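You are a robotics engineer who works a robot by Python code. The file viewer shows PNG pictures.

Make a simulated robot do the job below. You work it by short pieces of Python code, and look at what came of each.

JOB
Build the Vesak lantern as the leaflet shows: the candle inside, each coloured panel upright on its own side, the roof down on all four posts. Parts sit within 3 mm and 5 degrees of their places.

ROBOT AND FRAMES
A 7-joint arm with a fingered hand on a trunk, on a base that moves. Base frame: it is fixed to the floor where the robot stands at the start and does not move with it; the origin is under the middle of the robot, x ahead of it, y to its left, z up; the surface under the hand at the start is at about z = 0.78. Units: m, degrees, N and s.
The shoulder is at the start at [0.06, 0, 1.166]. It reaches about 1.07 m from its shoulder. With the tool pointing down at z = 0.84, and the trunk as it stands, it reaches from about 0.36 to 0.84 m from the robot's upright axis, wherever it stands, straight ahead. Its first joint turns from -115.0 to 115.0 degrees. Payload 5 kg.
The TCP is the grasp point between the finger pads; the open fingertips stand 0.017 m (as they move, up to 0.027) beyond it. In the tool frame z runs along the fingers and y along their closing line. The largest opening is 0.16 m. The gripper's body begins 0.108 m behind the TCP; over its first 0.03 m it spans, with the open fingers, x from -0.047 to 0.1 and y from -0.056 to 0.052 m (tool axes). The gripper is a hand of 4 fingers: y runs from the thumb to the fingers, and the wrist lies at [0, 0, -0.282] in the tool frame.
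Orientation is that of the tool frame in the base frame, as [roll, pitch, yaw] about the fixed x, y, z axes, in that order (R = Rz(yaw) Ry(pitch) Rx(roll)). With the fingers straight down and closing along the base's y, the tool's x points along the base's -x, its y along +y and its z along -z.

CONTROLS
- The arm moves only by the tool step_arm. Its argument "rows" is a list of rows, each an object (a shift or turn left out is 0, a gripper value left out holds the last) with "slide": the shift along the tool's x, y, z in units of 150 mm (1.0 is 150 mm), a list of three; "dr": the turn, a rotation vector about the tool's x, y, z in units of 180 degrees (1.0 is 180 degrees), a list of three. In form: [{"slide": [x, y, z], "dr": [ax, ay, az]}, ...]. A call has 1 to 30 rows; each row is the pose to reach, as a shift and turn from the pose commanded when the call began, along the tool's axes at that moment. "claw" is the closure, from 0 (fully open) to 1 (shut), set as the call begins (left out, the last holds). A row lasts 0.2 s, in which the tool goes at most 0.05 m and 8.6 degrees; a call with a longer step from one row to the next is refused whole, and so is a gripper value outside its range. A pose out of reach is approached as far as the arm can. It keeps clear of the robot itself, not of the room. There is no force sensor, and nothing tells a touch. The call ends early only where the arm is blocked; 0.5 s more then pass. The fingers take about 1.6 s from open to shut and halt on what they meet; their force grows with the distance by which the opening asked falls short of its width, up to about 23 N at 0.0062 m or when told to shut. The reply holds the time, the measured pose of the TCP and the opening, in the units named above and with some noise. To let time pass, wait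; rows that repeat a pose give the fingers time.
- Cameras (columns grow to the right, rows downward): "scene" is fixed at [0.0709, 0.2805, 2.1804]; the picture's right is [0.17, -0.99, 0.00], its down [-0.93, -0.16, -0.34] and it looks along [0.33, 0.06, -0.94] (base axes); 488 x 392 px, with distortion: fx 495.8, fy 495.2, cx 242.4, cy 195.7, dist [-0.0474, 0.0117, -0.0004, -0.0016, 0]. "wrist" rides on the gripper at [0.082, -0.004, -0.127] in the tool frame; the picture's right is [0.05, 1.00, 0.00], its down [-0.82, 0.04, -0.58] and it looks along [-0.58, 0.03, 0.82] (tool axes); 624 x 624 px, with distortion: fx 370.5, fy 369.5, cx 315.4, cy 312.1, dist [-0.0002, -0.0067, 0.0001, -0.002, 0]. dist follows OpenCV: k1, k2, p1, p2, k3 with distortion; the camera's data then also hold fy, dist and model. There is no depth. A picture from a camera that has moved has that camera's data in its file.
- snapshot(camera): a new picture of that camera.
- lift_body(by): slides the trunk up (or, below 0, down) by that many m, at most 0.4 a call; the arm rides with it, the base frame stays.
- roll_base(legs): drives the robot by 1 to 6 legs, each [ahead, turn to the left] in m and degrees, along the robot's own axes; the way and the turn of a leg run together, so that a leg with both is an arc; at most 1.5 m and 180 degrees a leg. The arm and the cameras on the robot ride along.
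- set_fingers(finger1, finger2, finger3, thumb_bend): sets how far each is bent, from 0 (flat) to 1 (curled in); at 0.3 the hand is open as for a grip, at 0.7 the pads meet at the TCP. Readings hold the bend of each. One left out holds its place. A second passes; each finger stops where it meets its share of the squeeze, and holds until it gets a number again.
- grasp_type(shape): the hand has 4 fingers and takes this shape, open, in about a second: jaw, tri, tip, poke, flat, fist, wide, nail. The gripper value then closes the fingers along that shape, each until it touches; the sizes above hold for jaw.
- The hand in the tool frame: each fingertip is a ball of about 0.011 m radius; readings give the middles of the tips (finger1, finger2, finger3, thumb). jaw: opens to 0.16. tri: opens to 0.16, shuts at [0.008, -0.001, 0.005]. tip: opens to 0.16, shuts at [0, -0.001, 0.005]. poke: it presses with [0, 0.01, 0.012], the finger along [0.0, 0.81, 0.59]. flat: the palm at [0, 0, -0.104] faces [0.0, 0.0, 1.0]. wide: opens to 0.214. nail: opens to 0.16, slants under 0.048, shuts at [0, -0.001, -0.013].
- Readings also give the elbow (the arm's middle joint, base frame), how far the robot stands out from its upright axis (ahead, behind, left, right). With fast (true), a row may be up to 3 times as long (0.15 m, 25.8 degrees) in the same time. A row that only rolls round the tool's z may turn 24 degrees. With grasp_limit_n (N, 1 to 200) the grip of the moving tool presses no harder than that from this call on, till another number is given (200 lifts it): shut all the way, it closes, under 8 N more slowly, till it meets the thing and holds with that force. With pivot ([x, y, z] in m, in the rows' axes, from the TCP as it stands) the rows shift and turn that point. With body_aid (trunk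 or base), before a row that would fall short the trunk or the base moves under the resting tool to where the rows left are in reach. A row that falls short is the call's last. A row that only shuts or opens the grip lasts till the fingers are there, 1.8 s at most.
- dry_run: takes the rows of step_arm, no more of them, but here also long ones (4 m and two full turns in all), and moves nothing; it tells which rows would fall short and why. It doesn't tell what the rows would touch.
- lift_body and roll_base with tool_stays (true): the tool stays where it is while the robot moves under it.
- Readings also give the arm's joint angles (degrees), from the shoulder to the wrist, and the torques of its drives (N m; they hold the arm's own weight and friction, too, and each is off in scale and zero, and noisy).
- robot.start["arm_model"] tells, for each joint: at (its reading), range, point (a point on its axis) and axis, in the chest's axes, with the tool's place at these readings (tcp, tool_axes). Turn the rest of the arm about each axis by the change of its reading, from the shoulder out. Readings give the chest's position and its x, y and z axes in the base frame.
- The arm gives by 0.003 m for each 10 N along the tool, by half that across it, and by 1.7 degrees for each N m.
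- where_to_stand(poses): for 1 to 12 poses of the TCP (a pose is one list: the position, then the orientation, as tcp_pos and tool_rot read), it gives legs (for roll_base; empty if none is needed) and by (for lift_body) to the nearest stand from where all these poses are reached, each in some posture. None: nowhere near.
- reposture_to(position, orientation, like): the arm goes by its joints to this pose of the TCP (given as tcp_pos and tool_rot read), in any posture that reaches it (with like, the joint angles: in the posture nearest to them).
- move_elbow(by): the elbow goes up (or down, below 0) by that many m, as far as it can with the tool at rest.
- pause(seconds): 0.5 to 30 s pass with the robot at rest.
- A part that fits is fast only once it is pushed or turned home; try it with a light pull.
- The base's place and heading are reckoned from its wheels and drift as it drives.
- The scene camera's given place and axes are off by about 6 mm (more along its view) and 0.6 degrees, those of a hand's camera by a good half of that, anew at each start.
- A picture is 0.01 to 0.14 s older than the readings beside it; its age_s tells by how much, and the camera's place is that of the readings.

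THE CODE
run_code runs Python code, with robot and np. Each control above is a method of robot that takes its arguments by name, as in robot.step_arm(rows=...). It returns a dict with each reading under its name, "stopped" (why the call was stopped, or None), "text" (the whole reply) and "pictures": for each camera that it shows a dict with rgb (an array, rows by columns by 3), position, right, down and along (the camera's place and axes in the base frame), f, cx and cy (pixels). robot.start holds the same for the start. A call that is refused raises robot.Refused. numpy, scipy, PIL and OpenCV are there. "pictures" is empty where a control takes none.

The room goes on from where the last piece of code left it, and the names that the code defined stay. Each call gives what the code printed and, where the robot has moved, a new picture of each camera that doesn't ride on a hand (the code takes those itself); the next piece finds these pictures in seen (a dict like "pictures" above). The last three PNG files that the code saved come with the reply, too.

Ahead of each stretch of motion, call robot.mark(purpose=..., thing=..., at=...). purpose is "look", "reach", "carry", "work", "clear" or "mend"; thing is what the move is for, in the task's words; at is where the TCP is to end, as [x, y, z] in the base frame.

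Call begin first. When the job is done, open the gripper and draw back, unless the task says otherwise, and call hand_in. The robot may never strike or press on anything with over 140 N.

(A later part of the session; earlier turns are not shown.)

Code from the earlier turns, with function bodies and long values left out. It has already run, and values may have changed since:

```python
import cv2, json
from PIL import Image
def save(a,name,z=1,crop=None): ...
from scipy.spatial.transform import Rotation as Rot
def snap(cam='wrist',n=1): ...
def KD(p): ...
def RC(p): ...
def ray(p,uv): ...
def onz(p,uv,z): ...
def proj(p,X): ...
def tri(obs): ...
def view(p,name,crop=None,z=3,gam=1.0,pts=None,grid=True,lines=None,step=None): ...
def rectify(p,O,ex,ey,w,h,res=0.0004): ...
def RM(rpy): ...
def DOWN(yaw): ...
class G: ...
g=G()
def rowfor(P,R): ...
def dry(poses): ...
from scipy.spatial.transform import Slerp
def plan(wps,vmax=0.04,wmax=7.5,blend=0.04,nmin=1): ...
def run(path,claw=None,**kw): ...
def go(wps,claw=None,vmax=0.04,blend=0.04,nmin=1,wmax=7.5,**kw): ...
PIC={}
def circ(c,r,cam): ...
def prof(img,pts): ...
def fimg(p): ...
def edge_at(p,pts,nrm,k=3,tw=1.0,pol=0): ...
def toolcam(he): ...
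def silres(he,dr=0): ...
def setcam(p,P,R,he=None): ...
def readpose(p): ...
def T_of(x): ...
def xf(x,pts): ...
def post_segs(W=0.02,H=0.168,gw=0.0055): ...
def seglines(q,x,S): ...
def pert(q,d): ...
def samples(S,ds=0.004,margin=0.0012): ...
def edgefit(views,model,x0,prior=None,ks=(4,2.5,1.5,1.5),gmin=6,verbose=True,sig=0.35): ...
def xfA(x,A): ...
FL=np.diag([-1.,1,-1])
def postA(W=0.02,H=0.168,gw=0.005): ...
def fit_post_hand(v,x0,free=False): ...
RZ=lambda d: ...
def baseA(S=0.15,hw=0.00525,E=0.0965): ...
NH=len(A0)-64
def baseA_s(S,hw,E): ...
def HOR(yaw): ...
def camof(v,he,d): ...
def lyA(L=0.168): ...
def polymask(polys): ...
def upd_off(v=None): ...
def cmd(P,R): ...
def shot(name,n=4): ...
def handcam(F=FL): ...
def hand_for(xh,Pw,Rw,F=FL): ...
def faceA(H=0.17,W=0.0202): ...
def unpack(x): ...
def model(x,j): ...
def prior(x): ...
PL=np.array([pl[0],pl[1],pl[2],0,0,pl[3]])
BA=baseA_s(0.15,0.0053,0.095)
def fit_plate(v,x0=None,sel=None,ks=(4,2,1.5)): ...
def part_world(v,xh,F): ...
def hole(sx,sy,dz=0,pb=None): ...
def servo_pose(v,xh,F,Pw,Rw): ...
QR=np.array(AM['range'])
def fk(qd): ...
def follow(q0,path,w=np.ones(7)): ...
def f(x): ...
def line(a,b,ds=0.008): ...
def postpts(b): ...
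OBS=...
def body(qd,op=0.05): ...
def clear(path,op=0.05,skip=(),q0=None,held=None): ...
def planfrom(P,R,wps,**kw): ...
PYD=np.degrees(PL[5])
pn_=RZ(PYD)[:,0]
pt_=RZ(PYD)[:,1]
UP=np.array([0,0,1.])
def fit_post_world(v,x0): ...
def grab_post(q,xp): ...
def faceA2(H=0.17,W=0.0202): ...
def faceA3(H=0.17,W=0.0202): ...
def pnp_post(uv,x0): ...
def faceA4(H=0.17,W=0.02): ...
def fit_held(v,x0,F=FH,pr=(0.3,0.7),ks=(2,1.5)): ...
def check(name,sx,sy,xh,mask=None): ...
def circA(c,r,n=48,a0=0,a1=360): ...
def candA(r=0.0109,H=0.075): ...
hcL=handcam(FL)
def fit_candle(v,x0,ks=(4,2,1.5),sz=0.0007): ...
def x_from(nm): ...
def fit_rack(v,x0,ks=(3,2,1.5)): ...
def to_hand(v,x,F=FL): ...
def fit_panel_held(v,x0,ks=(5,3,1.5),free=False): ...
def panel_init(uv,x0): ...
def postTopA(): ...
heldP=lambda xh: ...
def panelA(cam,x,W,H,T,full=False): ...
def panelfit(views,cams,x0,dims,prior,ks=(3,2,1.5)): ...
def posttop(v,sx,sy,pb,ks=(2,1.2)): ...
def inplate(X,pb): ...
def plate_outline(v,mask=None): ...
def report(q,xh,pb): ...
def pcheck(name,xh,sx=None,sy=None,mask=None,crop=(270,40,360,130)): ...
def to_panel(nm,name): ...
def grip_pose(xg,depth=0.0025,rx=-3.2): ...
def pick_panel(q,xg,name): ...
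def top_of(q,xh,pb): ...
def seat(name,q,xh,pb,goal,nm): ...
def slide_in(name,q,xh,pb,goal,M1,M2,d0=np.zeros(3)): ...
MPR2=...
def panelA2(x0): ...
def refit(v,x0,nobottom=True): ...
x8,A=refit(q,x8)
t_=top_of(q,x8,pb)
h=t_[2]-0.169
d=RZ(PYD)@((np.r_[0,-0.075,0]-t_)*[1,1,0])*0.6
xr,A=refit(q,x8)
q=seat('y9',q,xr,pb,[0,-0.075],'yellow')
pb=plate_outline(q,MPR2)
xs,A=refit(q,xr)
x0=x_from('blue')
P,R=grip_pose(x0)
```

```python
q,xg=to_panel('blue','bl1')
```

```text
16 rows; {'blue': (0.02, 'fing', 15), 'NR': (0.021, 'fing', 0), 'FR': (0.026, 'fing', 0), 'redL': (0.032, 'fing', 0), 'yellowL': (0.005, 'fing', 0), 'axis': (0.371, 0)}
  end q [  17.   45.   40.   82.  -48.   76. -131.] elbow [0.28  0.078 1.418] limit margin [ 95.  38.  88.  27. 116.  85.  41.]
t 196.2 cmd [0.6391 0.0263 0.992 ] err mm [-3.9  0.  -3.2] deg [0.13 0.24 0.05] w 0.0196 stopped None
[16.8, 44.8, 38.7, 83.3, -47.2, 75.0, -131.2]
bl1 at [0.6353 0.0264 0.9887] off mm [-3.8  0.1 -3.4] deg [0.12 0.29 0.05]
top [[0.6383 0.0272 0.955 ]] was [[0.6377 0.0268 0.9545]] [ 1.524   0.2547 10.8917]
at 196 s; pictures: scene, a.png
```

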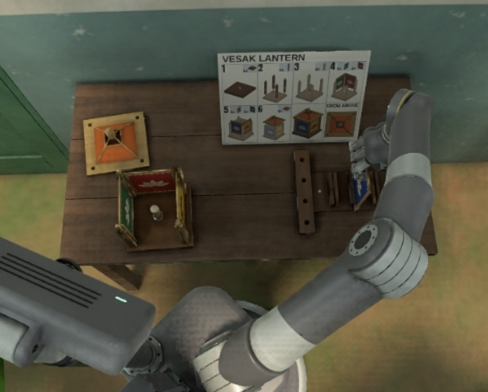

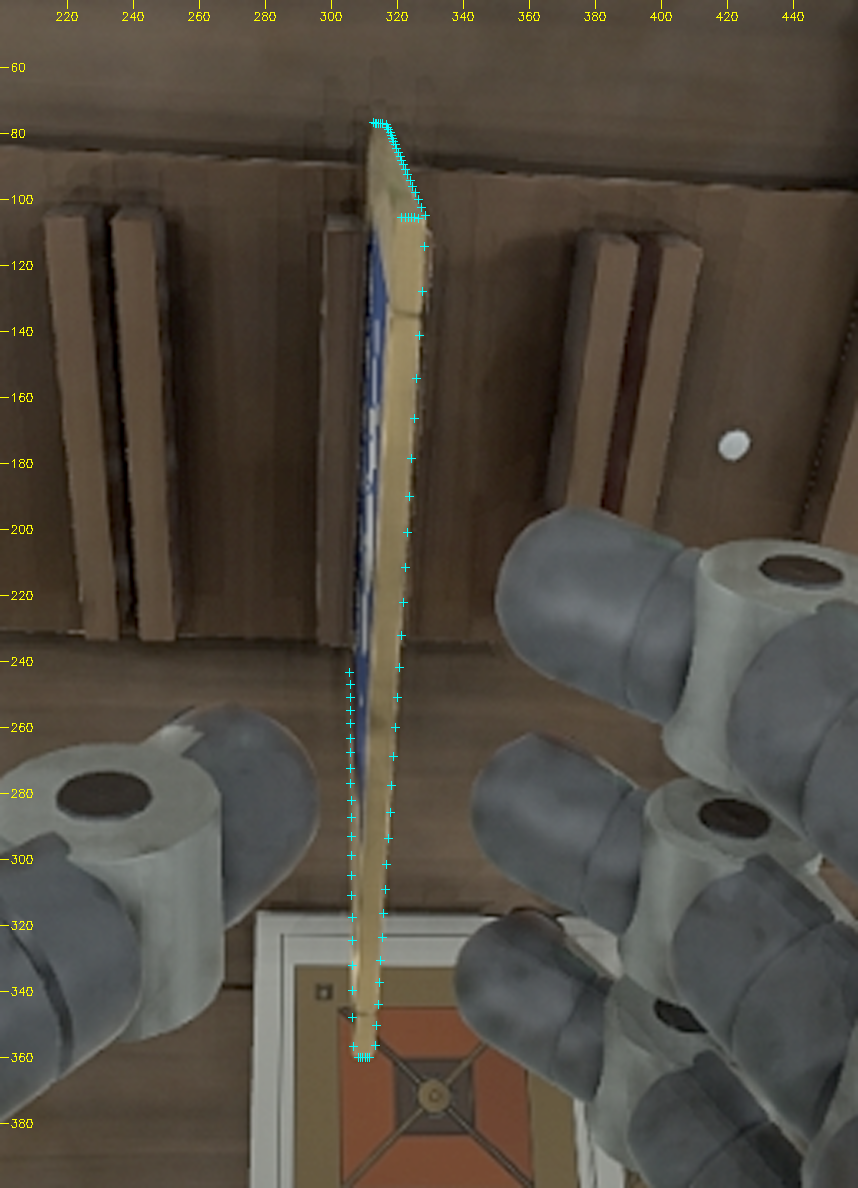

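```python
g.off=np.array([-0.0018,0.001,-0.002])
q=pick_panel(q,xg,'bl2')
print(g.last['joint torques'])
```

```text
t 197.6 cmd [0.64   0.0266 0.9545] err mm [-2.   2.  -1.3] deg [ 0.22  0.31 -0.14] w 0.0196 stopped None
bl2 at [0.6382 0.028  0.953 ] off mm [-1.8  1.4 -1.5] deg [ 0.17  0.32 -0.11]
top in hand [-0.0003 -0.0014  0.0023] [-1.5981 -0.0255  0.3668]
t 199.3 cmd [0.64   0.0266 0.9544] err mm [-2.1  1.9 -1.3] deg [ 0.22  0.31 -0.14] w 0.0 stopped None
[[0.0301, 0.0101, 0.0069], [-0.0004, 0.0101, 0.0066], [-0.0299, 0.0107, 0.0058], [-0.0005, -0.0134, 0.0036]]
bl2c at [0.6382 0.028  0.9529] off mm [-1.9  1.4 -1.5] deg [ 0.18  0.32 -0.12]
[0.87, -38.57, 5.11, -11.47, 0.39, 0.09, 0.13]
at 199 s; pictures: scene, a.png
```

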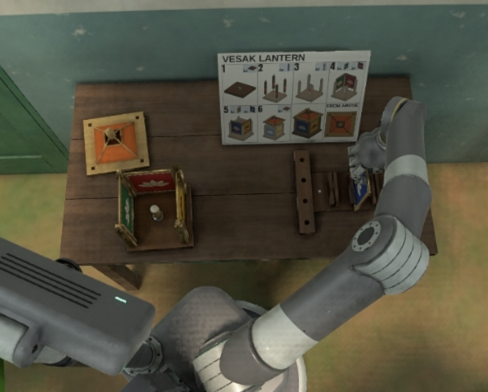

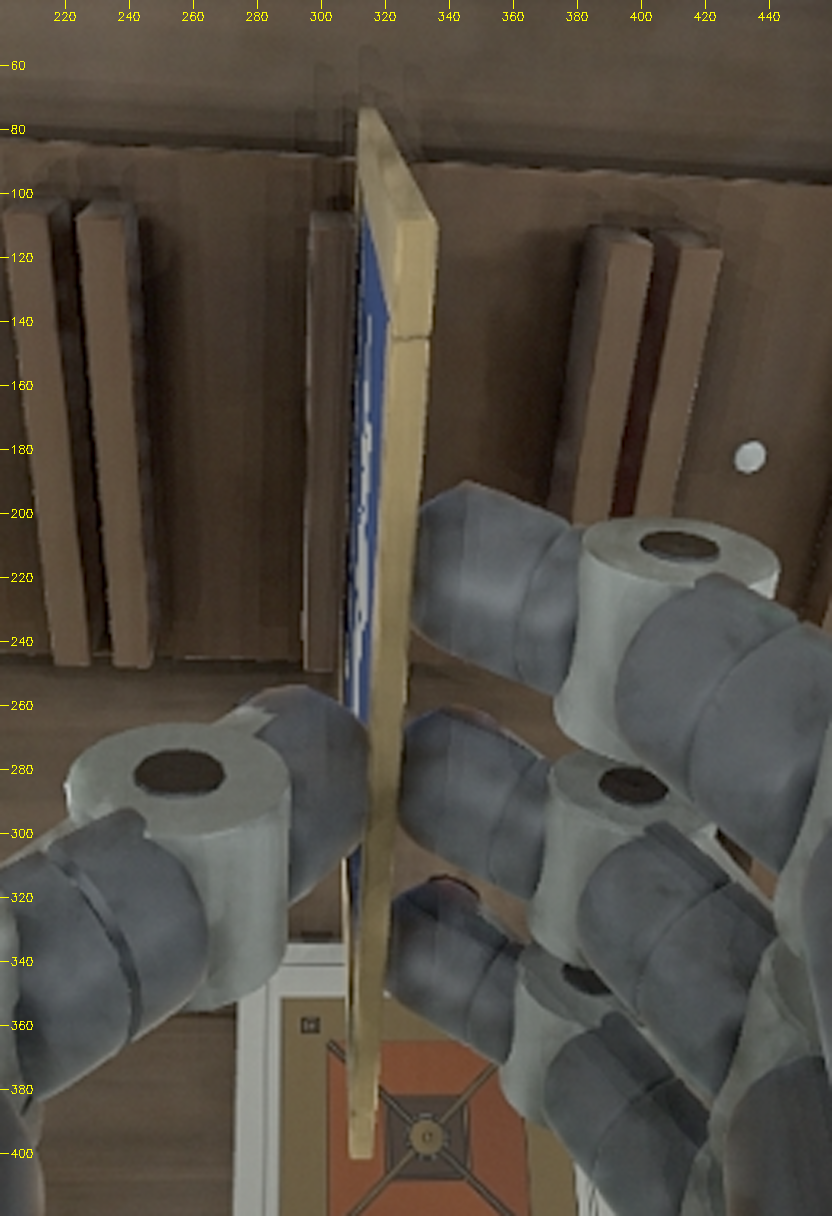

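```python
OBS.pop('blue',None)
XH0=np.r_[0,-0.010,-0.1655,np.radians([-3.5,0,0.2])]
g.off=np.array([-0.001,0.0015,0]); g.offR=Rot.from_rotvec(np.radians([0.0,0.15,-0.2])).as_matrix()
for yaw in (PYD-90,PYD+90):
    tgt=cmd(*hand_for(XH0,hole(-1,0,0.197),RZ(yaw)))
    mid=Slerp([0,1],Rot.from_matrix([g.R,tgt[1]]))
    wps=[(g.P+UP*0.04,g.R),(g.P*[1,1,0]+UP*1.17+(tgt[0]-g.P)*[1,1,0]*0.3,mid([0.35]).as_matrix()[0]),(tgt[0]*[1,1,0]+UP*1.178-(tgt[0]-g.P)*[1,1,0]*0.1,mid([0.95]).as_matrix()[0]),tgt]
    path=plan(wps,vmax=0.042,blend=0.035,wmax=8); print(yaw,tgt[0]); qe=clear(path,op=0.004,held=heldP(XH0))
    print(dry(path[:30]))
    p2=planfrom(tgt[0],tgt[1],[(tgt[0]-UP*0.198,tgt[1])]) if False else [(tgt[0]-UP*0.198*k/8,tgt[1]) for k in range(1,9)]
    clear(p2,op=0.02,q0=qe)
    print(dry(wps+[p2[-1]]))
```

```text
-76.25268380665236 [0.3866 0.5649 1.1648]
19 rows; {'NL': (0.011, 'held', 18), 'NR': (0.012, 'held', 17), 'greenL': (0.027, 'held', 18), 'yellowL': (0.026, 'held', 18), 'table': (0.015, 'held', 0), 'axis': (0.405, 18)}
  end q [ 11. -25.  72. 116.   1.  83. -21.] elbow [0.003 0.435 1.522] limit margin [ 94.  -7.  75.  30. 117.  81.  41.]
every row is in reach
fingertips at the last pose, as now bent (base frame): [[0.389, 0.598, 1.159], [0.396, 0.569, 1.16], [0.403, 0.54, 1.16], [0.373, 0.563, 1.16]]
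8 rows; {'NL': (0.025, 'fing', 7), 'NR': (0.024, 'fing', 6), 'greenL': (0.034, 'fing', 7), 'yellowL': (0.031, 'fing', 7), 'axis': (0.346, 7)}
  end q [ 39. -31. 108. 130.  29.  51. -23.] elbow [0.062 0.511 1.492] limit margin [ 73. -13.  39.  17. 135.  85. 149.]
every row is in reach
fingertips at the last pose, as now bent (base frame): [[0.388, 0.598, 0.961], [0.395, 0.569, 0.962], [0.402, 0.54, 0.962], [0.373, 0.564, 0.962]]
103.74731619334764 [0.3868 0.565  1.1648]
19 rows; {'NL': (0.011, 'held', 18), 'NR': (0.012, 'held', 18), 'greenL': (0.027, 'held', 18), 'yellowL': (0.026, 'held', 18), 'table': (0.015, 'held', 0), 'axis': (0.404, 16)}
  end q [  19.   -9.   88.  111.  -14.   86. -189.] elbow [0.078 0.369 1.549] limit margin [ 86.   8.  59.  35. 117.  75. -21.]
every row is in reach
fingertips at the last pose, as now bent (base frame): [[0.383, 0.535, 1.159], [0.376, 0.564, 1.16], [0.369, 0.593, 1.16], [0.398, 0.569, 1.16]]
8 rows; {'NL': (0.027, 'fing', 6), 'NR': (0.021, 'fing', 6), 'greenL': (0.042, 'fing', 7), 'yellowL': (0.039, 'fing', 7), 'axis': (0.352, 3)}
  end q [  51.  -29.  118.  125.   20.   58. -201.] elbow [0.103 0.503 1.497] limit margin [ 61. -11.  29.  22. 144.  82. -29.]
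every row is in reach
fingertips at the last pose, as now bent (base frame): [[0.382, 0.535, 0.961], [0.375, 0.564, 0.962], [0.368, 0.594, 0.962], [0.398, 0.57, 0.962]]
at 199 s; pictures: scene
```

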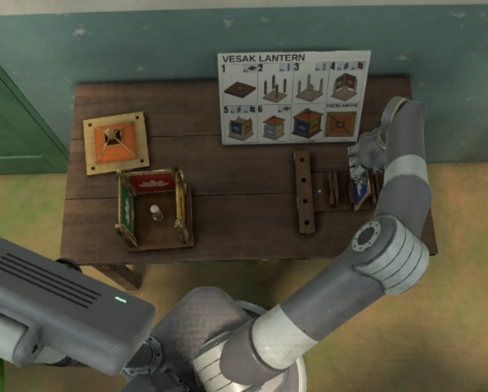

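```python
print(QR)
for P,R,e,er,r in g.log[-75:]:
    if P[0]<0.47 or P[2]>1.1: print(r['time_s'],P,np.round(r['tool_rot']),r['joint angles'],(e*1000).round(1),er.round(2),r.get('elbow'))
print([k for k in g.last.keys()])
```

```text
[[-112.  112.]
 [ -18.  155.]
 [-147.  147.]
 [   2.  147.]
 [-164.  164.]
 [-164.  164.]
 [-172.  172.]]
43.7 [0.4514 0.5234 1.0392] [ 178.   -0. -164.] [-25.6, 13.1, 44.3, 120.3, -25.1, 58.5, -82.1] [-2.1  1.   0.3] [ 0.04  0.32 -0.4 ] [0.1974, 0.305, 1.5369]
47.7 [0.4447 0.5148 0.89  ] [-180.   -0.  108.] [-50.9, 26.9, 17.6, 126.1, -24.5, 33.9, 18.9] [-2.9  1.8  0.8] [0.04 0.22 0.1 ] [0.2763, 0.3633, 1.495]
49.4 [0.4483 0.512  0.8158] [180.   0. 107.] [-55.5, 36.4, 11.8, 125.0, -26.8, 23.3, 26.2] [-0.9  2.2  5. ] [ 0.13  0.03 -0.21] [0.3236, 0.3959, 1.4568]
50.3 [0.4478 0.5118 0.8188] [180.   0. 107.] [-55.5, 36.3, 11.8, 125.3, -26.8, 23.0, 26.2] [-2.2  0.1  1.3] [ 0.13  0.03 -0.21] [0.3238, 0.3963, 1.4545]
51.0 [0.4478 0.5118 0.8188] [-180.    0.  107.] [-55.0, 36.4, 12.2, 125.0, -26.7, 24.0, 25.6] [-3.3  1.5  1.9] [-0.02  0.51 -0.31] [0.3208, 0.3929, 1.4553]
53.4 [0.4478 0.5118 0.8788] [180.  -0. 107.] [-51.4, 28.2, 16.5, 126.1, -24.9, 31.9, 20.1] [-1.7  2.6  0.2] [ 0.22  0.06 -0.31] [0.2832, 0.367, 1.4882]
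74.8 [0.3727 0.6335 0.9369] [  57.  -90. -134.] [-10.2, 69.0, 33.0, 125.2, 47.3, 68.2, -105.3] [-2.7  0.3  1. ] [ 0.19  0.09 -0.07] [0.4276, 0.1568, 1.2715]
75.9 [0.3727 0.6328 0.9284] [110. -90. 171.] [-9.4, 70.3, 32.6, 126.6, 51.2, 66.5, -109.3] [-1.1  2.1  0.2] [ 0.23  0.4  -0.08] [0.4259, 0.1517, 1.2649]
77.5 [0.3721 0.6329 0.9043] [  91.  -89. -171.] [-10.0, 73.8, 31.5, 124.2, 50.1, 66.2, -110.2] [-1.1  1.8  2.3] [0.41 0.3  0.02] [0.4321, 0.1501, 1.2443]
78.5 [0.3721 0.6329 0.9063] [113. -89. 168.] [-10.0, 73.7, 31.5, 124.4, 50.3, 66.0, -110.2] [-0.9  1.8  0. ] [ 0.19  0.31 -0.08] [0.4348, 0.1508, 1.2398]
90.3 [0.4082 0.4872 0.9301] [102. -89. 178.] [7.3, 67.6, 28.9, 121.2, 25.4, 77.9, -99.4] [-2.8  1.6 -0.4] [ 0.2   0.03 -0.25] [0.3646, 0.0595, 1.2814]
91.6 [0.4083 0.4869 0.9032] [ 100.  -89. -180.] [6.7, 71.3, 27.9, 118.6, 24.5, 77.3, -99.9] [-2.6  2.2  1.3] [ 0.24  0.12 -0.25] [0.3701, 0.0562, 1.2546]
92.6 [0.4083 0.4869 0.9047] [114. -89. 166.] [6.7, 71.2, 27.8, 118.7, 24.6, 77.1, -99.9] [-1.8  2.2 -0.9] [ 0.01  0.05 -0.15] [0.3705, 0.0595, 1.2566]
124.7 [0.4613 0.5825 0.8905] [ 178.   -0. -166.] [-43.2, 35.0, 33.6, 117.5, -40.6, 41.1, -53.2] [-1.5  1.1  0.7] [0.32 0.17 0.12] [0.3245, 0.3524, 1.4667]
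126.8 [0.4604 0.5827 0.8601] [ 178.    0. -166.] [-45.5, 38.1, 30.9, 117.4, -42.5, 37.5, -49.8] [-0.6  2.   2.7] [0.45 0.02 0.15] [0.3363, 0.3626, 1.4511]
127.7 [0.4604 0.5827 0.8621] [ 178.   -0. -166.] [-45.4, 38.1, 31.0, 117.6, -42.5, 37.4, -49.8] [-2.   2.2  0.3] [0.43 0.12 0.15] [0.3387, 0.363, 1.4481]
129.7 [0.4603 0.5831 1.04  ] [ 180.    0. -166.] [-35.9, 19.7, 42.8, 112.5, -33.5, 63.3, -69.5] [-2.1  1.5  2.2] [0.3  0.17 0.  ] [0.238, 0.3246, 1.5233]
143.7 [0.4427 0.6554 1.166 ] [ 177.   -0. -167.] [-38.0, 16.9, 49.2, 97.3, -34.6, 83.1, -73.6] [-0.3  1.6  0.5] [ 0.03  0.06 -0.22] [0.2178, 0.3335, 1.5305]
145.2 [0.4403 0.6556 1.1428] [ 177.    0. -167.] [-38.0, 17.0, 49.2, 100.6, -33.6, 78.4, -71.1] [-1.3  3.2  0.3] [-0.11  0.24 -0.21] [0.2179, 0.3341, 1.5295]
146.6 [0.4418 0.6569 1.1178] [ 177.    0. -167.] [-39.0, 19.1, 48.5, 102.2, -34.1, 74.7, -68.5] [-0.1  1.6  0.8] [-0.33  0.29 -0.21] [0.2314, 0.3375, 1.5214]
148.8 [0.4418 0.6556 0.9828] [ 177.    0. -166.] [-43.9, 29.5, 42.9, 111.0, -38.1, 54.4, -54.7] [-1.6  1.9 -0.9] [ 0.1   0.19 -0.11] [0.2906, 0.3545, 1.4913]
150.1 [0.4416 0.6567 0.9703] [ 177.    0. -166.] [-44.7, 30.6, 42.0, 111.3, -38.8, 52.8, -53.2] [-1.3  2.  -0.6] [ 0.1   0.19 -0.11] [0.2953, 0.3604, 1.4845]
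151.4 [0.4416 0.6567 0.9703] [ 177.    0. -166.] [-44.7, 30.6, 42.1, 111.3, -38.8, 52.8, -53.2] [-1.2  2.2 -0.6] [ 0.13  0.09 -0.11] [0.2953, 0.3604, 1.4845]
162.5 [0.5327 0.6006 1.1658] [177.   0. 104.] [-40.1, 18.9, 37.7, 92.2, -37.6, 83.3, 7.0] [-1.6  3.2 -0.2] [0.08 0.25 0.25] [0.2323, 0.3342, 1.5225]
164.0 [0.534  0.6009 1.1408] [177.   0. 104.] [-40.2, 20.1, 37.4, 94.4, -37.1, 79.3, 9.1] [-0.1  0.7 -0.2] [0.08 0.25 0.25] [0.2414, 0.3353, 1.5195]
165.4 [0.5336 0.601  1.1158] [177.   0. 103.] [-40.5, 21.2, 37.0, 97.0, -36.6, 75.0, 12.0] [-1.3  0.1 -0.5] [-0.02  0.22 -0.25] [0.2458, 0.3364, 1.5164]
183.0 [0.4772 0.5098 1.1648] [ 177.   -0. -166.] [-3.6, 8.0, 63.0, 107.6, -27.2, 80.3, -94.3] [-0.7  1.3 -1. ] [-0.17  0.2   0.05] [0.161, 0.2904, 1.5446]
184.0 [0.4779 0.5096 1.1625] [ 174.    0. -166.] [-1.7, 7.6, 63.2, 108.3, -23.9, 78.9, -97.0] [-0.1  2.7  0.3] [ 0.17 -0.19 -0.13] [0.1583, 0.2906, 1.5468]
185.7 [0.4775 0.5095 1.1178] [ 174.    0. -166.] [-2.5, 12.3, 64.2, 112.4, -26.3, 71.5, -90.4] [-1.5  2.3 -0.1] [ 0.15 -0.09 -0.13] [0.1808, 0.2746, 1.5431]
187.0 [0.4775 0.5093 1.1085] [ 174.   -1. -165.] [-3.5, 14.4, 63.6, 112.2, -27.4, 71.8, -90.2] [-1.3  3.1  0.2] [-0.01  0.17 -0.35] [0.1934, 0.2668, 1.536]
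['stopped', 'text', 'time_s', 'tcp_pos', 'tool_rot', 'gripper_width', 'shape', 'bend', 'fingertips', 'joint angles', 'joint torques', 'elbow', "joints allow a turn about the tool's z of", 'trunk travel left (down, up)', 'robot x, y, heading', 'stands out', 'chest position', 'chest axes', 'pictures']
at 199 s; pictures: none, as the robot has not moved
```

```python
yaw=PYD-90
tgt=cmd(*hand_for(XH0,hole(-1,0,0.197),RZ(yaw)))
mid=Slerp([0,1],Rot.from_matrix([g.R,tgt[1]]))
wps=[(g.P+UP*0.05,g.R),(g.P*[1,1,0]+UP*1.17+(tgt[0]-g.P)*[1,1,0]*0.3,mid([0.35]).as_matrix()[0]),(tgt[0]*[1,1,0]+UP*1.18-(tgt[0]-g.P)*[1,1,0]*0.08,mid([0.96]).as_matrix()[0]),tgt]
path=plan(wps,vmax=0.042,blend=0.035,wmax=8); clear(path,op=0.004,held=heldP(XH0))
print([ (p[0].round(3).tolist()) for p in path[:6]])
robot.mark(purpose='carry',thing='blue panel',at=(tgt[0]-UP*0.198).round(3).tolist())
r=run(path); print(r['joint angles'],r['elbow'])
q=shot('bl3',3); view(q,'a.png',None,2,0.7); view(q,'b.png',(270,40,380,150),9,0.7); view(q,'c.png',(270,340,360,450),9,0.7)
```

```text
19 rows; {'NL': (0.011, 'held', 18), 'NR': (0.012, 'held', 18), 'greenL': (0.027, 'held', 18), 'yellowL': (0.026, 'held', 18), 'table': (0.015, 'held', 0), 'axis': (0.405, 18)}
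  end q [ 11. -25.  72. 116.   1.  83. -21.] elbow [0.002 0.436 1.522] limit margin [ 94.  -7.  75.  30. 117.  80.  41.]
[[0.64, 0.027, 0.965], [0.639, 0.028, 0.995], [0.629, 0.049, 1.027], [0.616, 0.077, 1.056], [0.603, 0.105, 1.084], [0.59, 0.132, 1.113]]
t 203.4 cmd [0.3866 0.5649 1.1648] err mm [ 0.4  1.9 -3.5] deg [-0.02  0.25 -0.05] w 0.0 stopped None
[-9.3, -8.9, 63.3, 116.2, -14.1, 76.5, -1.3] [0.0589, 0.348, 1.5505]
bl3 at [0.3876 0.5661 1.1612] off mm [ 1.1  1.2 -3.6] deg [ 0.    0.24 -0.04]
at 203 s; pictures: scene, a.png, b.png, c.png
```

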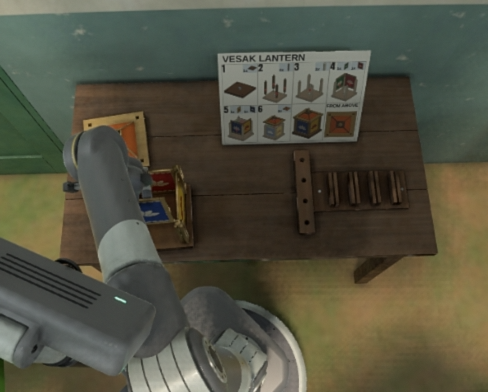

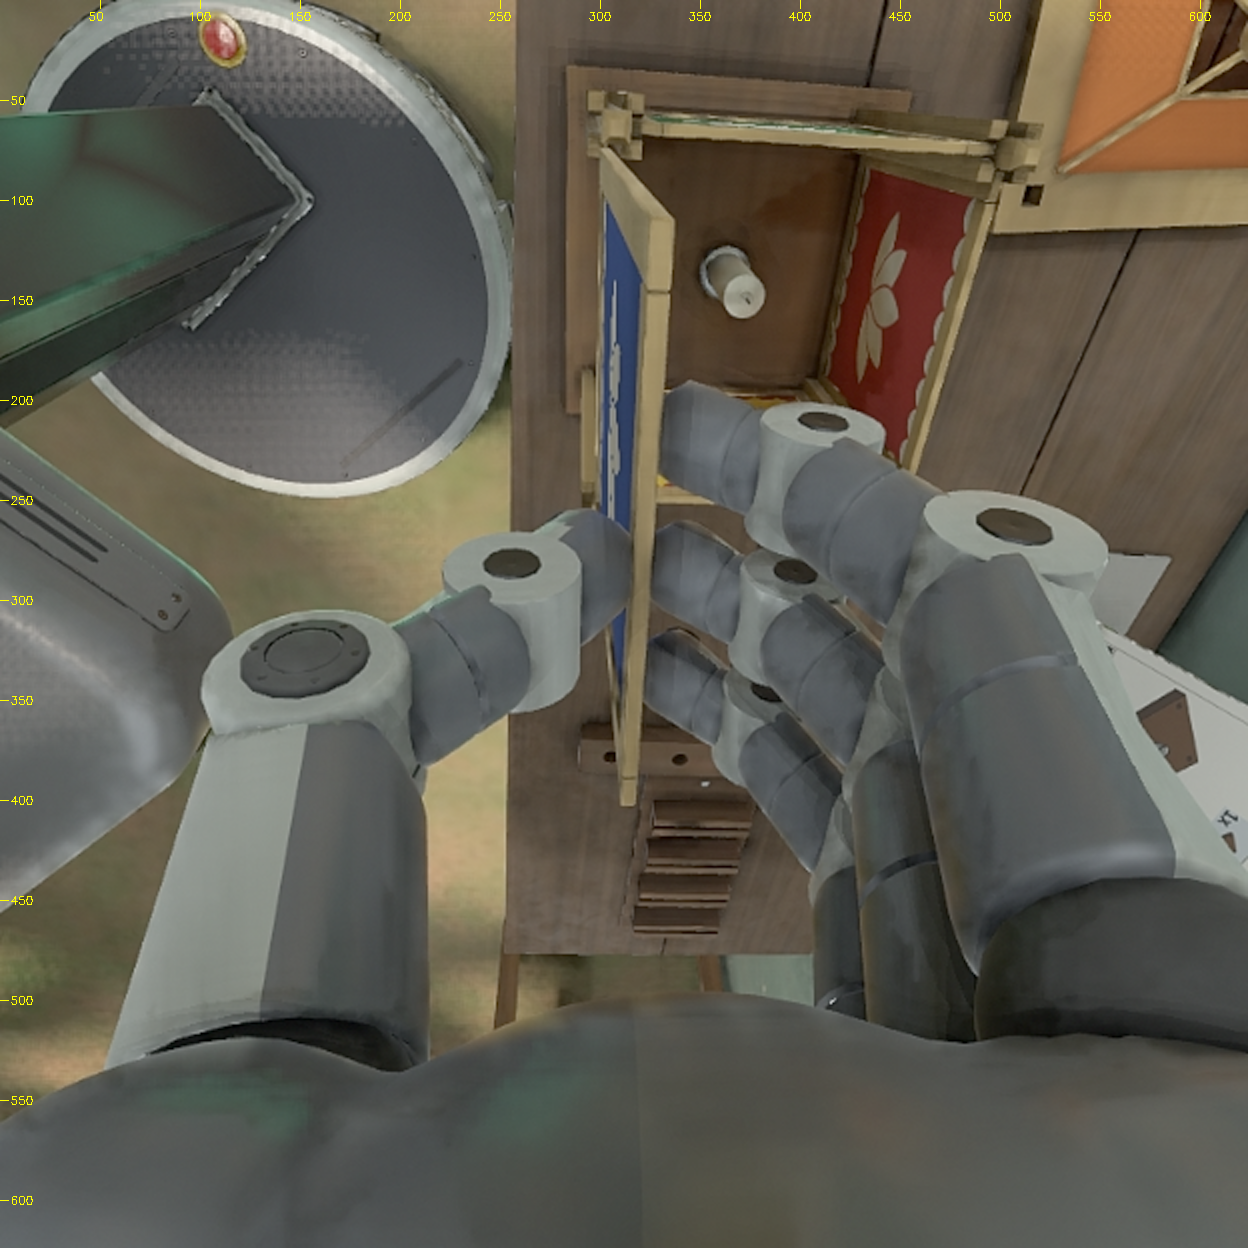

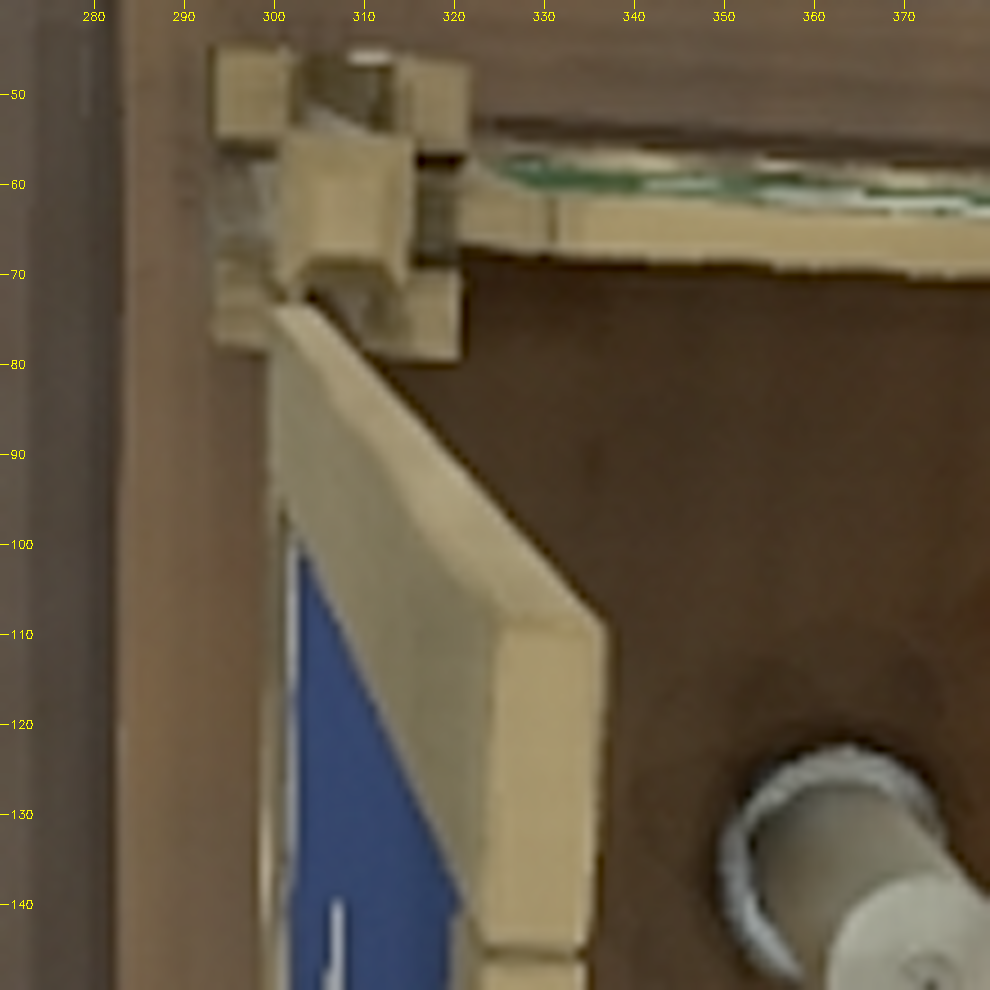

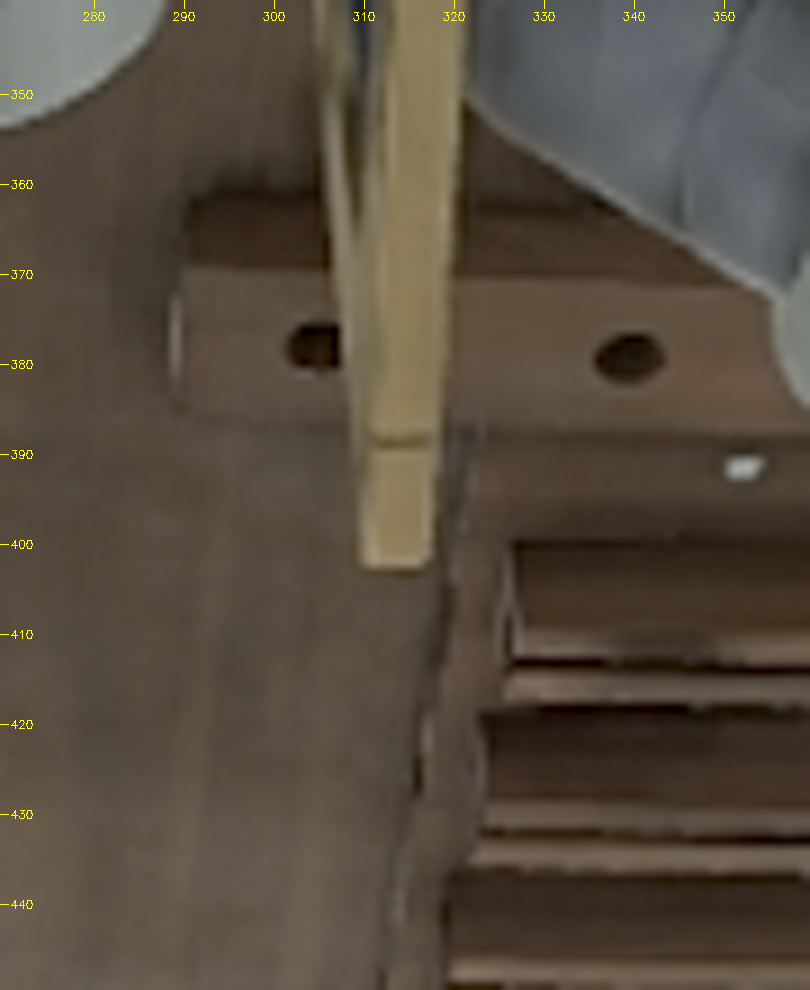

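```python
xh=panel_init([(302,73.3),(331,108.7),(313.6,402.6)],XH0); print(xh[:3],np.degrees(xh[3:]))
xh,m=fit_panel_held(q,xh,ks=(1.5,1.2))
MB=polymask([[(290,42),(325,42),(525,55),(525,100),(500,110),(470,240),(624,250),(624,624),(0,624),(0,300),(285,250),(288,180),(296,180)]])
pb=plate_outline(q,MB); print('plate',((pb[:3]-PL[:3])*1000).round(1),np.degrees(pb[5]))
report(q,xh,pb)
print('NL top',inplate(posttop(q,-1,1,pb),pb),'FL top',inplate(posttop(q,1,1,pb),pb))
pts=np.vstack([proj(hcL,m(xh,0)[1][:,:3]),proj(q,xfA(pb,BA[NH:])[:,:3])])
view(q,'a.png',(270,20,530,420),3,0.7,pts=pts)
view(q,'b.png',(270,20,370,130),9,0.7,pts=pts)
```

```text
[-0.0001 -0.0145 -0.1653] [-5.019  -0.078   0.7007]
held [ 0.0001 -0.0147 -0.1657] [-5.07  0.    0.69] top [[0.0001 0.0003 0.0027]]
n [33] med abs px [0.15]
plate [ 0.5 -0.9 -0.1] 13.60640611338829
corners in plate frame mm: near-cam [-79.2  69.2 193.1] far [-77.3 -69.3 193. ] top centre [-73.4  -0.1 362. ]
NL top [-74.8  74.9 170. ] FL top [ 75.   75.3 170. ]
at 203 s; pictures: a.png, b.png
```

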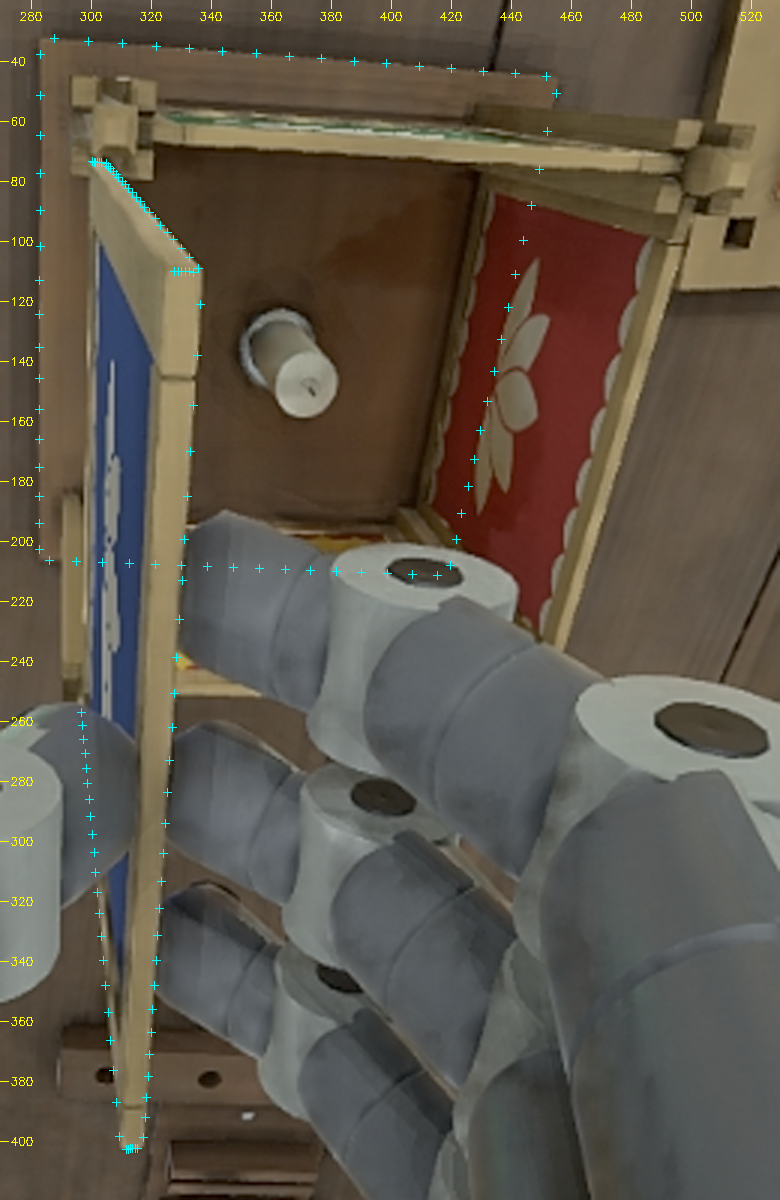

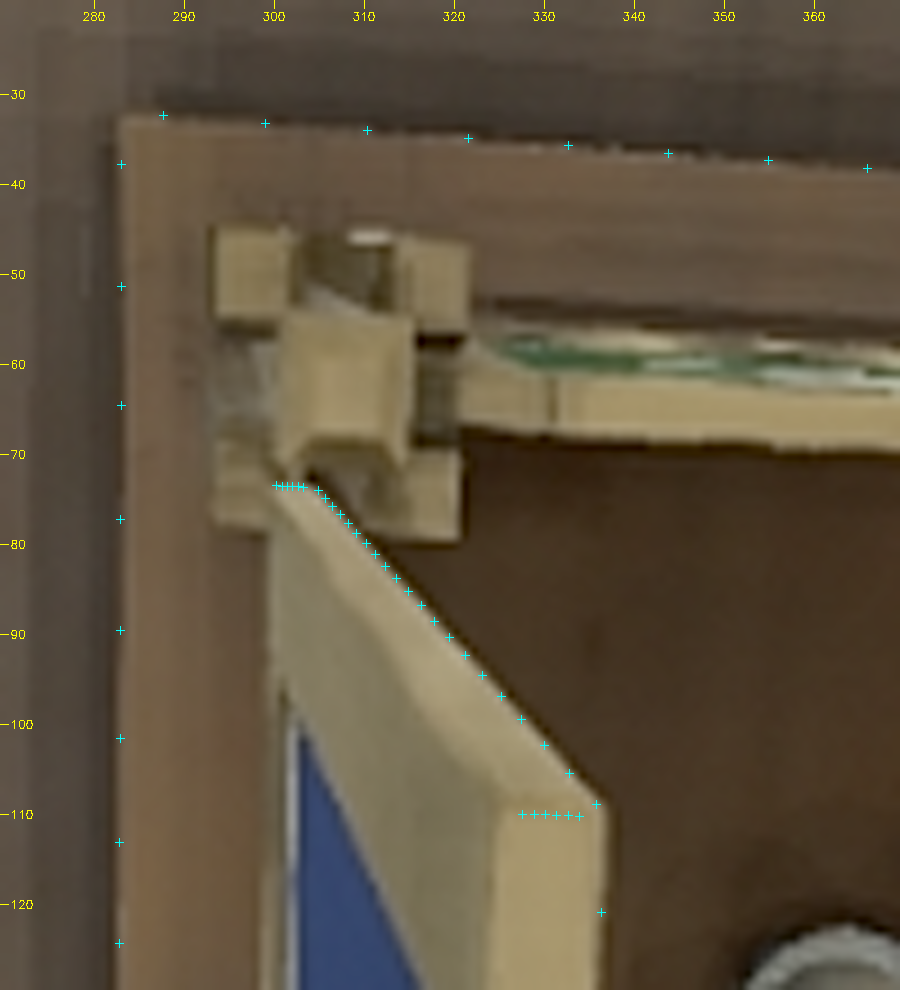

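```python
P,R=servo_pose(q,xh,FL,hole(-1,0,0.1905,pb),RZ(np.degrees(pb[5])-90))
print(P-g.P)
r=go([(P,R)],vmax=0.006,wmax=1.2,nmin=3)
q,xh,pb=pcheck('bl4',xh,-1,1,MB)
```

```text
[-0.0015 -0.0002 -0.0025]
t 204.7 cmd [0.385  0.5647 1.1623] err mm [-1.   0.3 -0.8] deg [0.01 0.21 0.05] w 0.0 stopped None
bl4 at [0.385  0.5649 1.1619] off mm [-0.1  0.2 -0.5] deg [ 0.03  0.21 -0.01]
held [ 0.0001 -0.0147 -0.1657] [-5.09  0.02  0.68] top [[0.0001 0.0003 0.0026]]
n [34] med abs px [0.1]
plate [-0.6 -1.2 -0.3] [0.72, -6.07, -2.34, -14.37, 0.28, -0.05, 0.23]
post top [-74.6  75.1 170. ]
corners in plate frame mm: near-cam [-74.9  68.9 193.8] far [-75.2 -69.6 193.7] top centre [-75.1  -0.4 362.7]
at 205 s; pictures: scene, bl4.png
```

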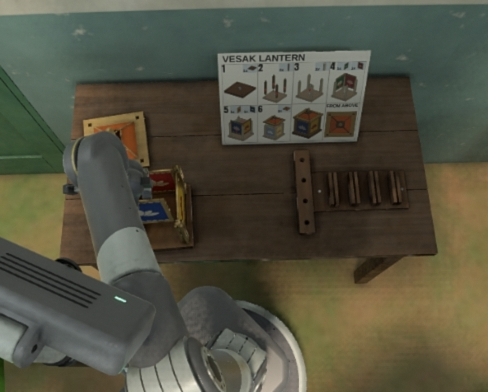

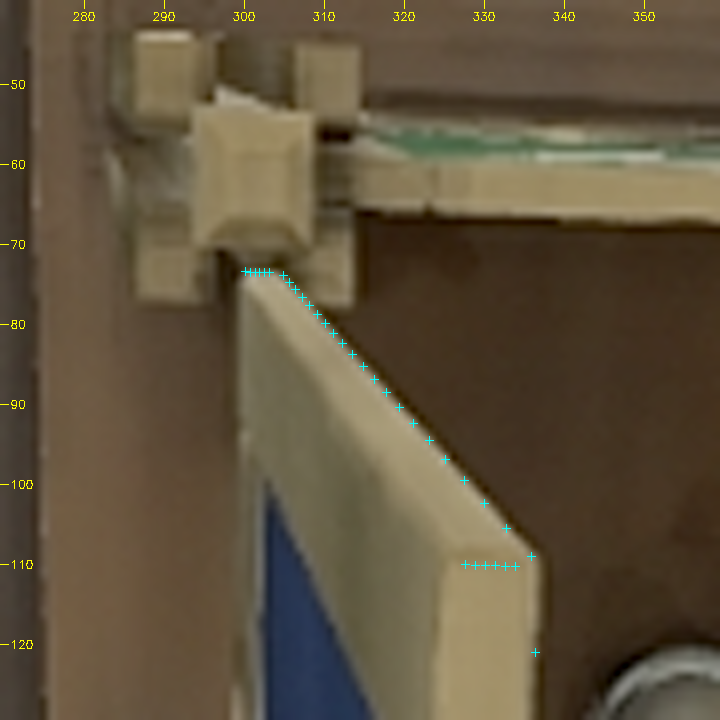

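```python
r=go([(g.P-UP*0.0185+pn_*0.0003,g.R)],vmax=0.007)
q,xh,pb=pcheck('bl5',xh,-1,1,MB)
```

```text
t 205.9 cmd [0.3853 0.5648 1.1438] err mm [-0.6  1.8  0.9] deg [0.01 0.21 0.05] w 0.0 stopped None
bl5 at [0.3848 0.566  1.1443] off mm [-0.5  1.2  0.4] deg [-0.02  0.21  0.02]
held [ 0.0012 -0.0134 -0.1663] [-4.66 -0.31  0.64] top [[0.0003 0.0003 0.0021]]
n [34] med abs px [0.09]
plate [ 0.1 -0.6 -0.2] [1.03, -6.27, -1.68, -13.6, 0.37, -0.26, 0.12]
post top [-74.7  75.1 170. ]
corners in plate frame mm: near-cam [-74.4  68.3 175.2] far [-74.7 -70.2 176. ] top centre [-75.8   0.  344.6]
at 206 s; pictures: scene, bl5.png
```

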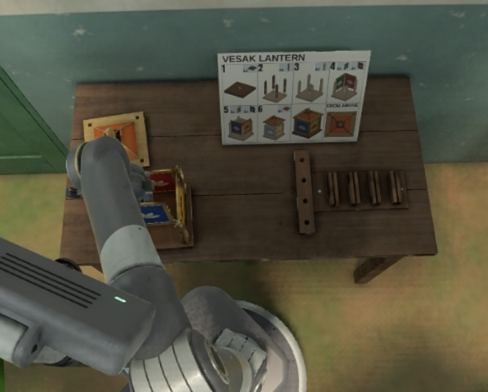

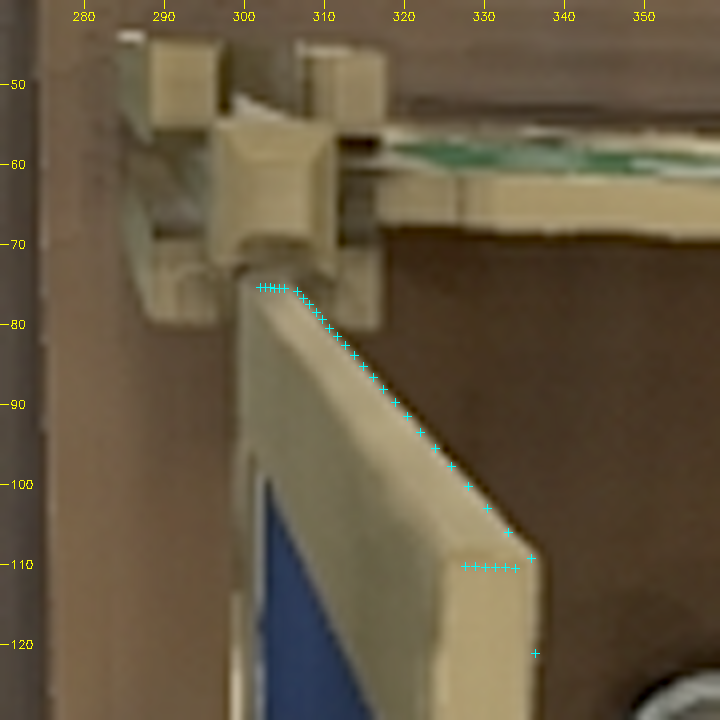

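```python
xb=np.r_[0.0001,-0.0147,-0.1657,np.radians([-5.09,0.02,0.68])]
report(q,xb,pb)
a=PIC['bl4']['rgb'].astype(np.float32).mean(2); b=PIC['bl5']['rgb'].astype(np.float32).mean(2)
for (y0,y1,x0_,x1_) in [(84,100,296,330),(100,150,296,345),(150,185,296,340),(380,410,305,322)]:
    W=np.eye(2,3,dtype=np.float32)
    try:
        cc,W=cv2.findTransformECC(a[y0:y1,x0_:x1_],b[y0:y1,x0_:x1_],W,cv2.MOTION_TRANSLATION,(3,100,1e-5),None,1); print((y0,y1),W[:,2].round(2),round(cc,3))
    except Exception as e: print(e)
im=np.hstack([cv2.resize(PIC[k]['rgb'][55:115,285:340],None,fx=11,fy=11,interpolation=cv2.INTER_CUBIC) for k in ('bl4','bl5')]); Image.fromarray(((im/255.)**0.7*255).astype(np.uint8)).save('a.png')
```

```text
corners in plate frame mm: near-cam [-75.7  69.4 176.1] far [-76.  -69.1 176.1] top centre [-75.9   0.2 345.1]
(84, 100) [-0.09 -0.02] 0.994
(100, 150) [ 0.12 -0.07] 0.966
(150, 185) [-0.   -0.16] 0.972
(380, 410) [ 0.28 -0.11] 0.901
at 206 s; pictures: a.png
```

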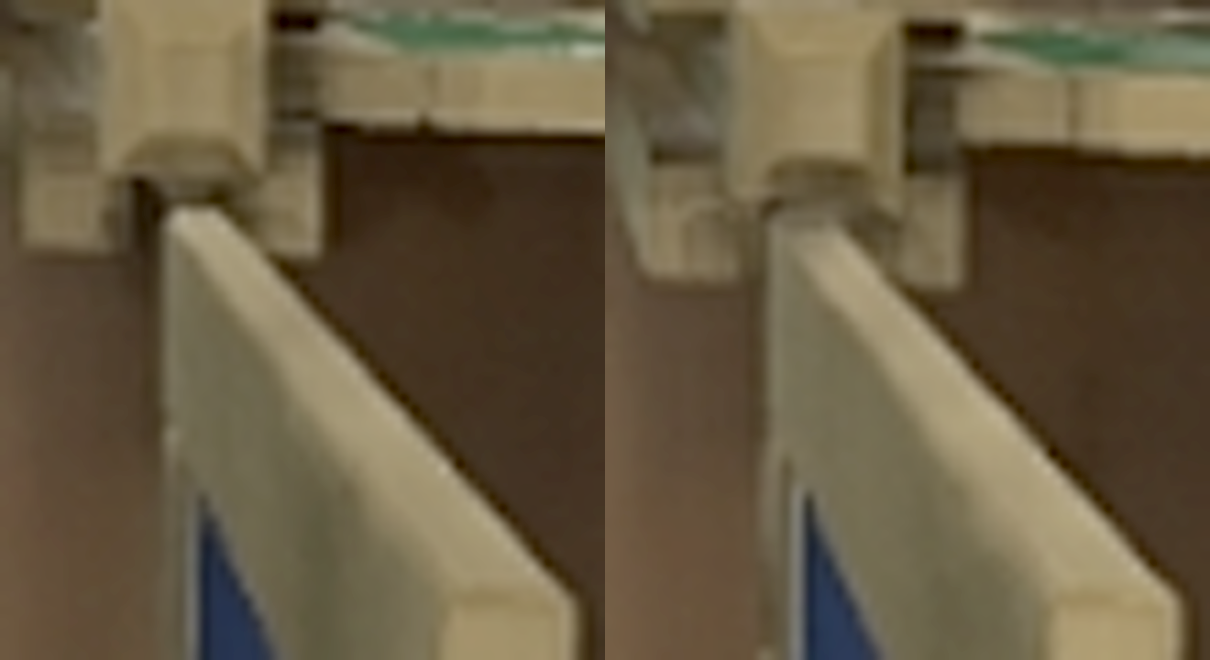

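```python
def ecc(k0,k1,boxes=((84,100,296,330),(100,150,310,345),(150,185,305,340),(380,410,305,322))):
    a=PIC[k0]['rgb'].astype(np.float32).mean(2); b=PIC[k1]['rgb'].astype(np.float32).mean(2)
    for (y0,y1,x0_,x1_) in boxes:
        W=np.eye(2,3,dtype=np.float32)
        try:
            cc,W=cv2.findTransformECC(a[y0:y1,x0_:x1_],b[y0:y1,x0_:x1_],W,cv2.MOTION_TRANSLATION,(3,100,1e-5),None,1); print((y0,y1),W[:,2].round(2),round(cc,3),end='; ')
        except Exception as e: print('fail',end='; ')
    print()
d0=pn_*0.001-pt_*0.0002
r=go([(g.P+d0-UP*0.003,g.R),(g.P+d0-UP*0.026,g.R)],vmax=0.008,blend=0.002); print(r['joint torques'])
q=shot('bl6',2); pb=plate_outline(q,MB); report(q,xb,pb); ecc('bl4','bl6'); xr,A=refit(q,xb); report(q,xr,pb); print('NL',inplate(posttop(q,-1,1,pb),pb))
view(q,'a.png',(270,30,370,160),8,0.7)
```

```text
t 207.6 cmd [0.3863 0.5648 1.1178] err mm [-0.9  0.4  0.5] deg [0.01 0.21 0.05] w 0.0 stopped None
[1.8, -6.19, -0.26, -13.58, 0.11, -0.18, 0.28]
bl6 at [0.3857 0.5648 1.1183] off mm [-0.7 -0.   0.4] deg [-0.01  0.18  0.05]
n [34] med abs px [0.14]
corners in plate frame mm: near-cam [-75.8  68.8 150. ] far [-76.  -69.7 150. ] top centre [-76.   -0.5 319. ]
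(84, 100) [0.42 0.27] 0.977; (100, 150) [ 0.03 -0.07] 0.984; (150, 185) [0.26 0.1 ] 0.97; (380, 410) [0.25 0.08] 0.846; 
n [74] med abs px [0.14]
[ 0.0002 -0.0141 -0.1658] [-4.86  0.02  0.68] top [[0.0002 0.0003 0.0026]] [0.03 0.06 0.04]
corners in plate frame mm: near-cam [-75.1  68.7 149.9] far [-75.4 -69.8 150. ] top centre [-76.   -0.5 318.9]
NL [-74.7  75.2 170. ]
at 208 s; pictures: scene, a.png
```

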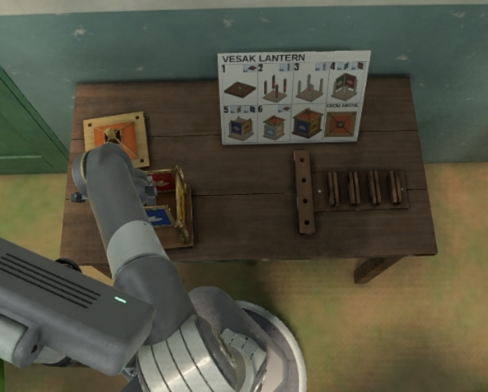

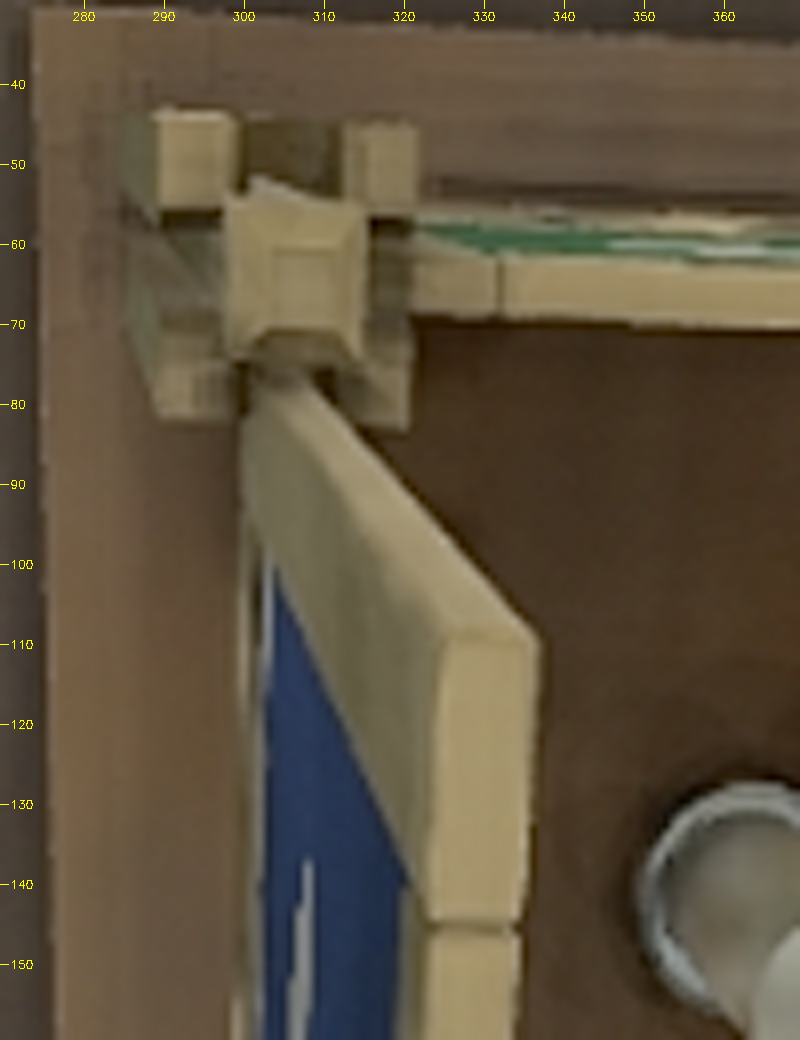

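```python
t_=top_of(q,xr,pb); d=RZ(PYD)@((np.r_[-0.075,0,0]-t_)*[1,1,0])*0.7; h=t_[2]-0.169; print(d)
r=go([(g.P+d-UP*0.05,g.R),(g.P+d-UP*(h-0.011),g.R)],vmax=0.02,blend=0.02); print(r['joint torques'],r['joint angles'])
q=shot('bl7',2); ecc('bl4','bl7'); xr2,A=refit(q,xr); report(q,xr2,pb)
view(q,'a.png',None,2,0.7,pts=proj(q,xfA(pb,BA[NH:])[:,:3]))
```

```text
[0.0006 0.0005 0.    ]
t 209.8 cmd [0.3869 0.5653 0.9789] err mm [-1.7  2.4  0.4] deg [0.01 0.21 0.05] w 0.0 stopped None
[2.04, -18.28, 2.83, -10.35, 0.25, -0.15, 0.09] [-27.7, 17.2, 55.9, 131.1, -39.9, 44.3, 44.1]
bl7 at [0.3852 0.567  0.9794] off mm [-1.8  1.7  0.5] deg [ 0.01  0.2  -0.  ]
fail; (100, 150) [-0.43 15.27] 0.841; (150, 185) [ 0.18 -0.72] 0.948; (380, 410) [ 0.26 -0.85] 0.775; 
n [72] med abs px [0.15]
[ 0.0005 -0.0143 -0.1661] [-4.94  0.01  0.71] top [[0.0005 0.0003 0.0023]] [0.02 0.1  0.04]
corners in plate frame mm: near-cam [-75.3  70.7  10.8] far [-75.6 -67.8  10.8] top centre [-76.    1.5 179.8]
at 210 s; pictures: scene, a.png
```

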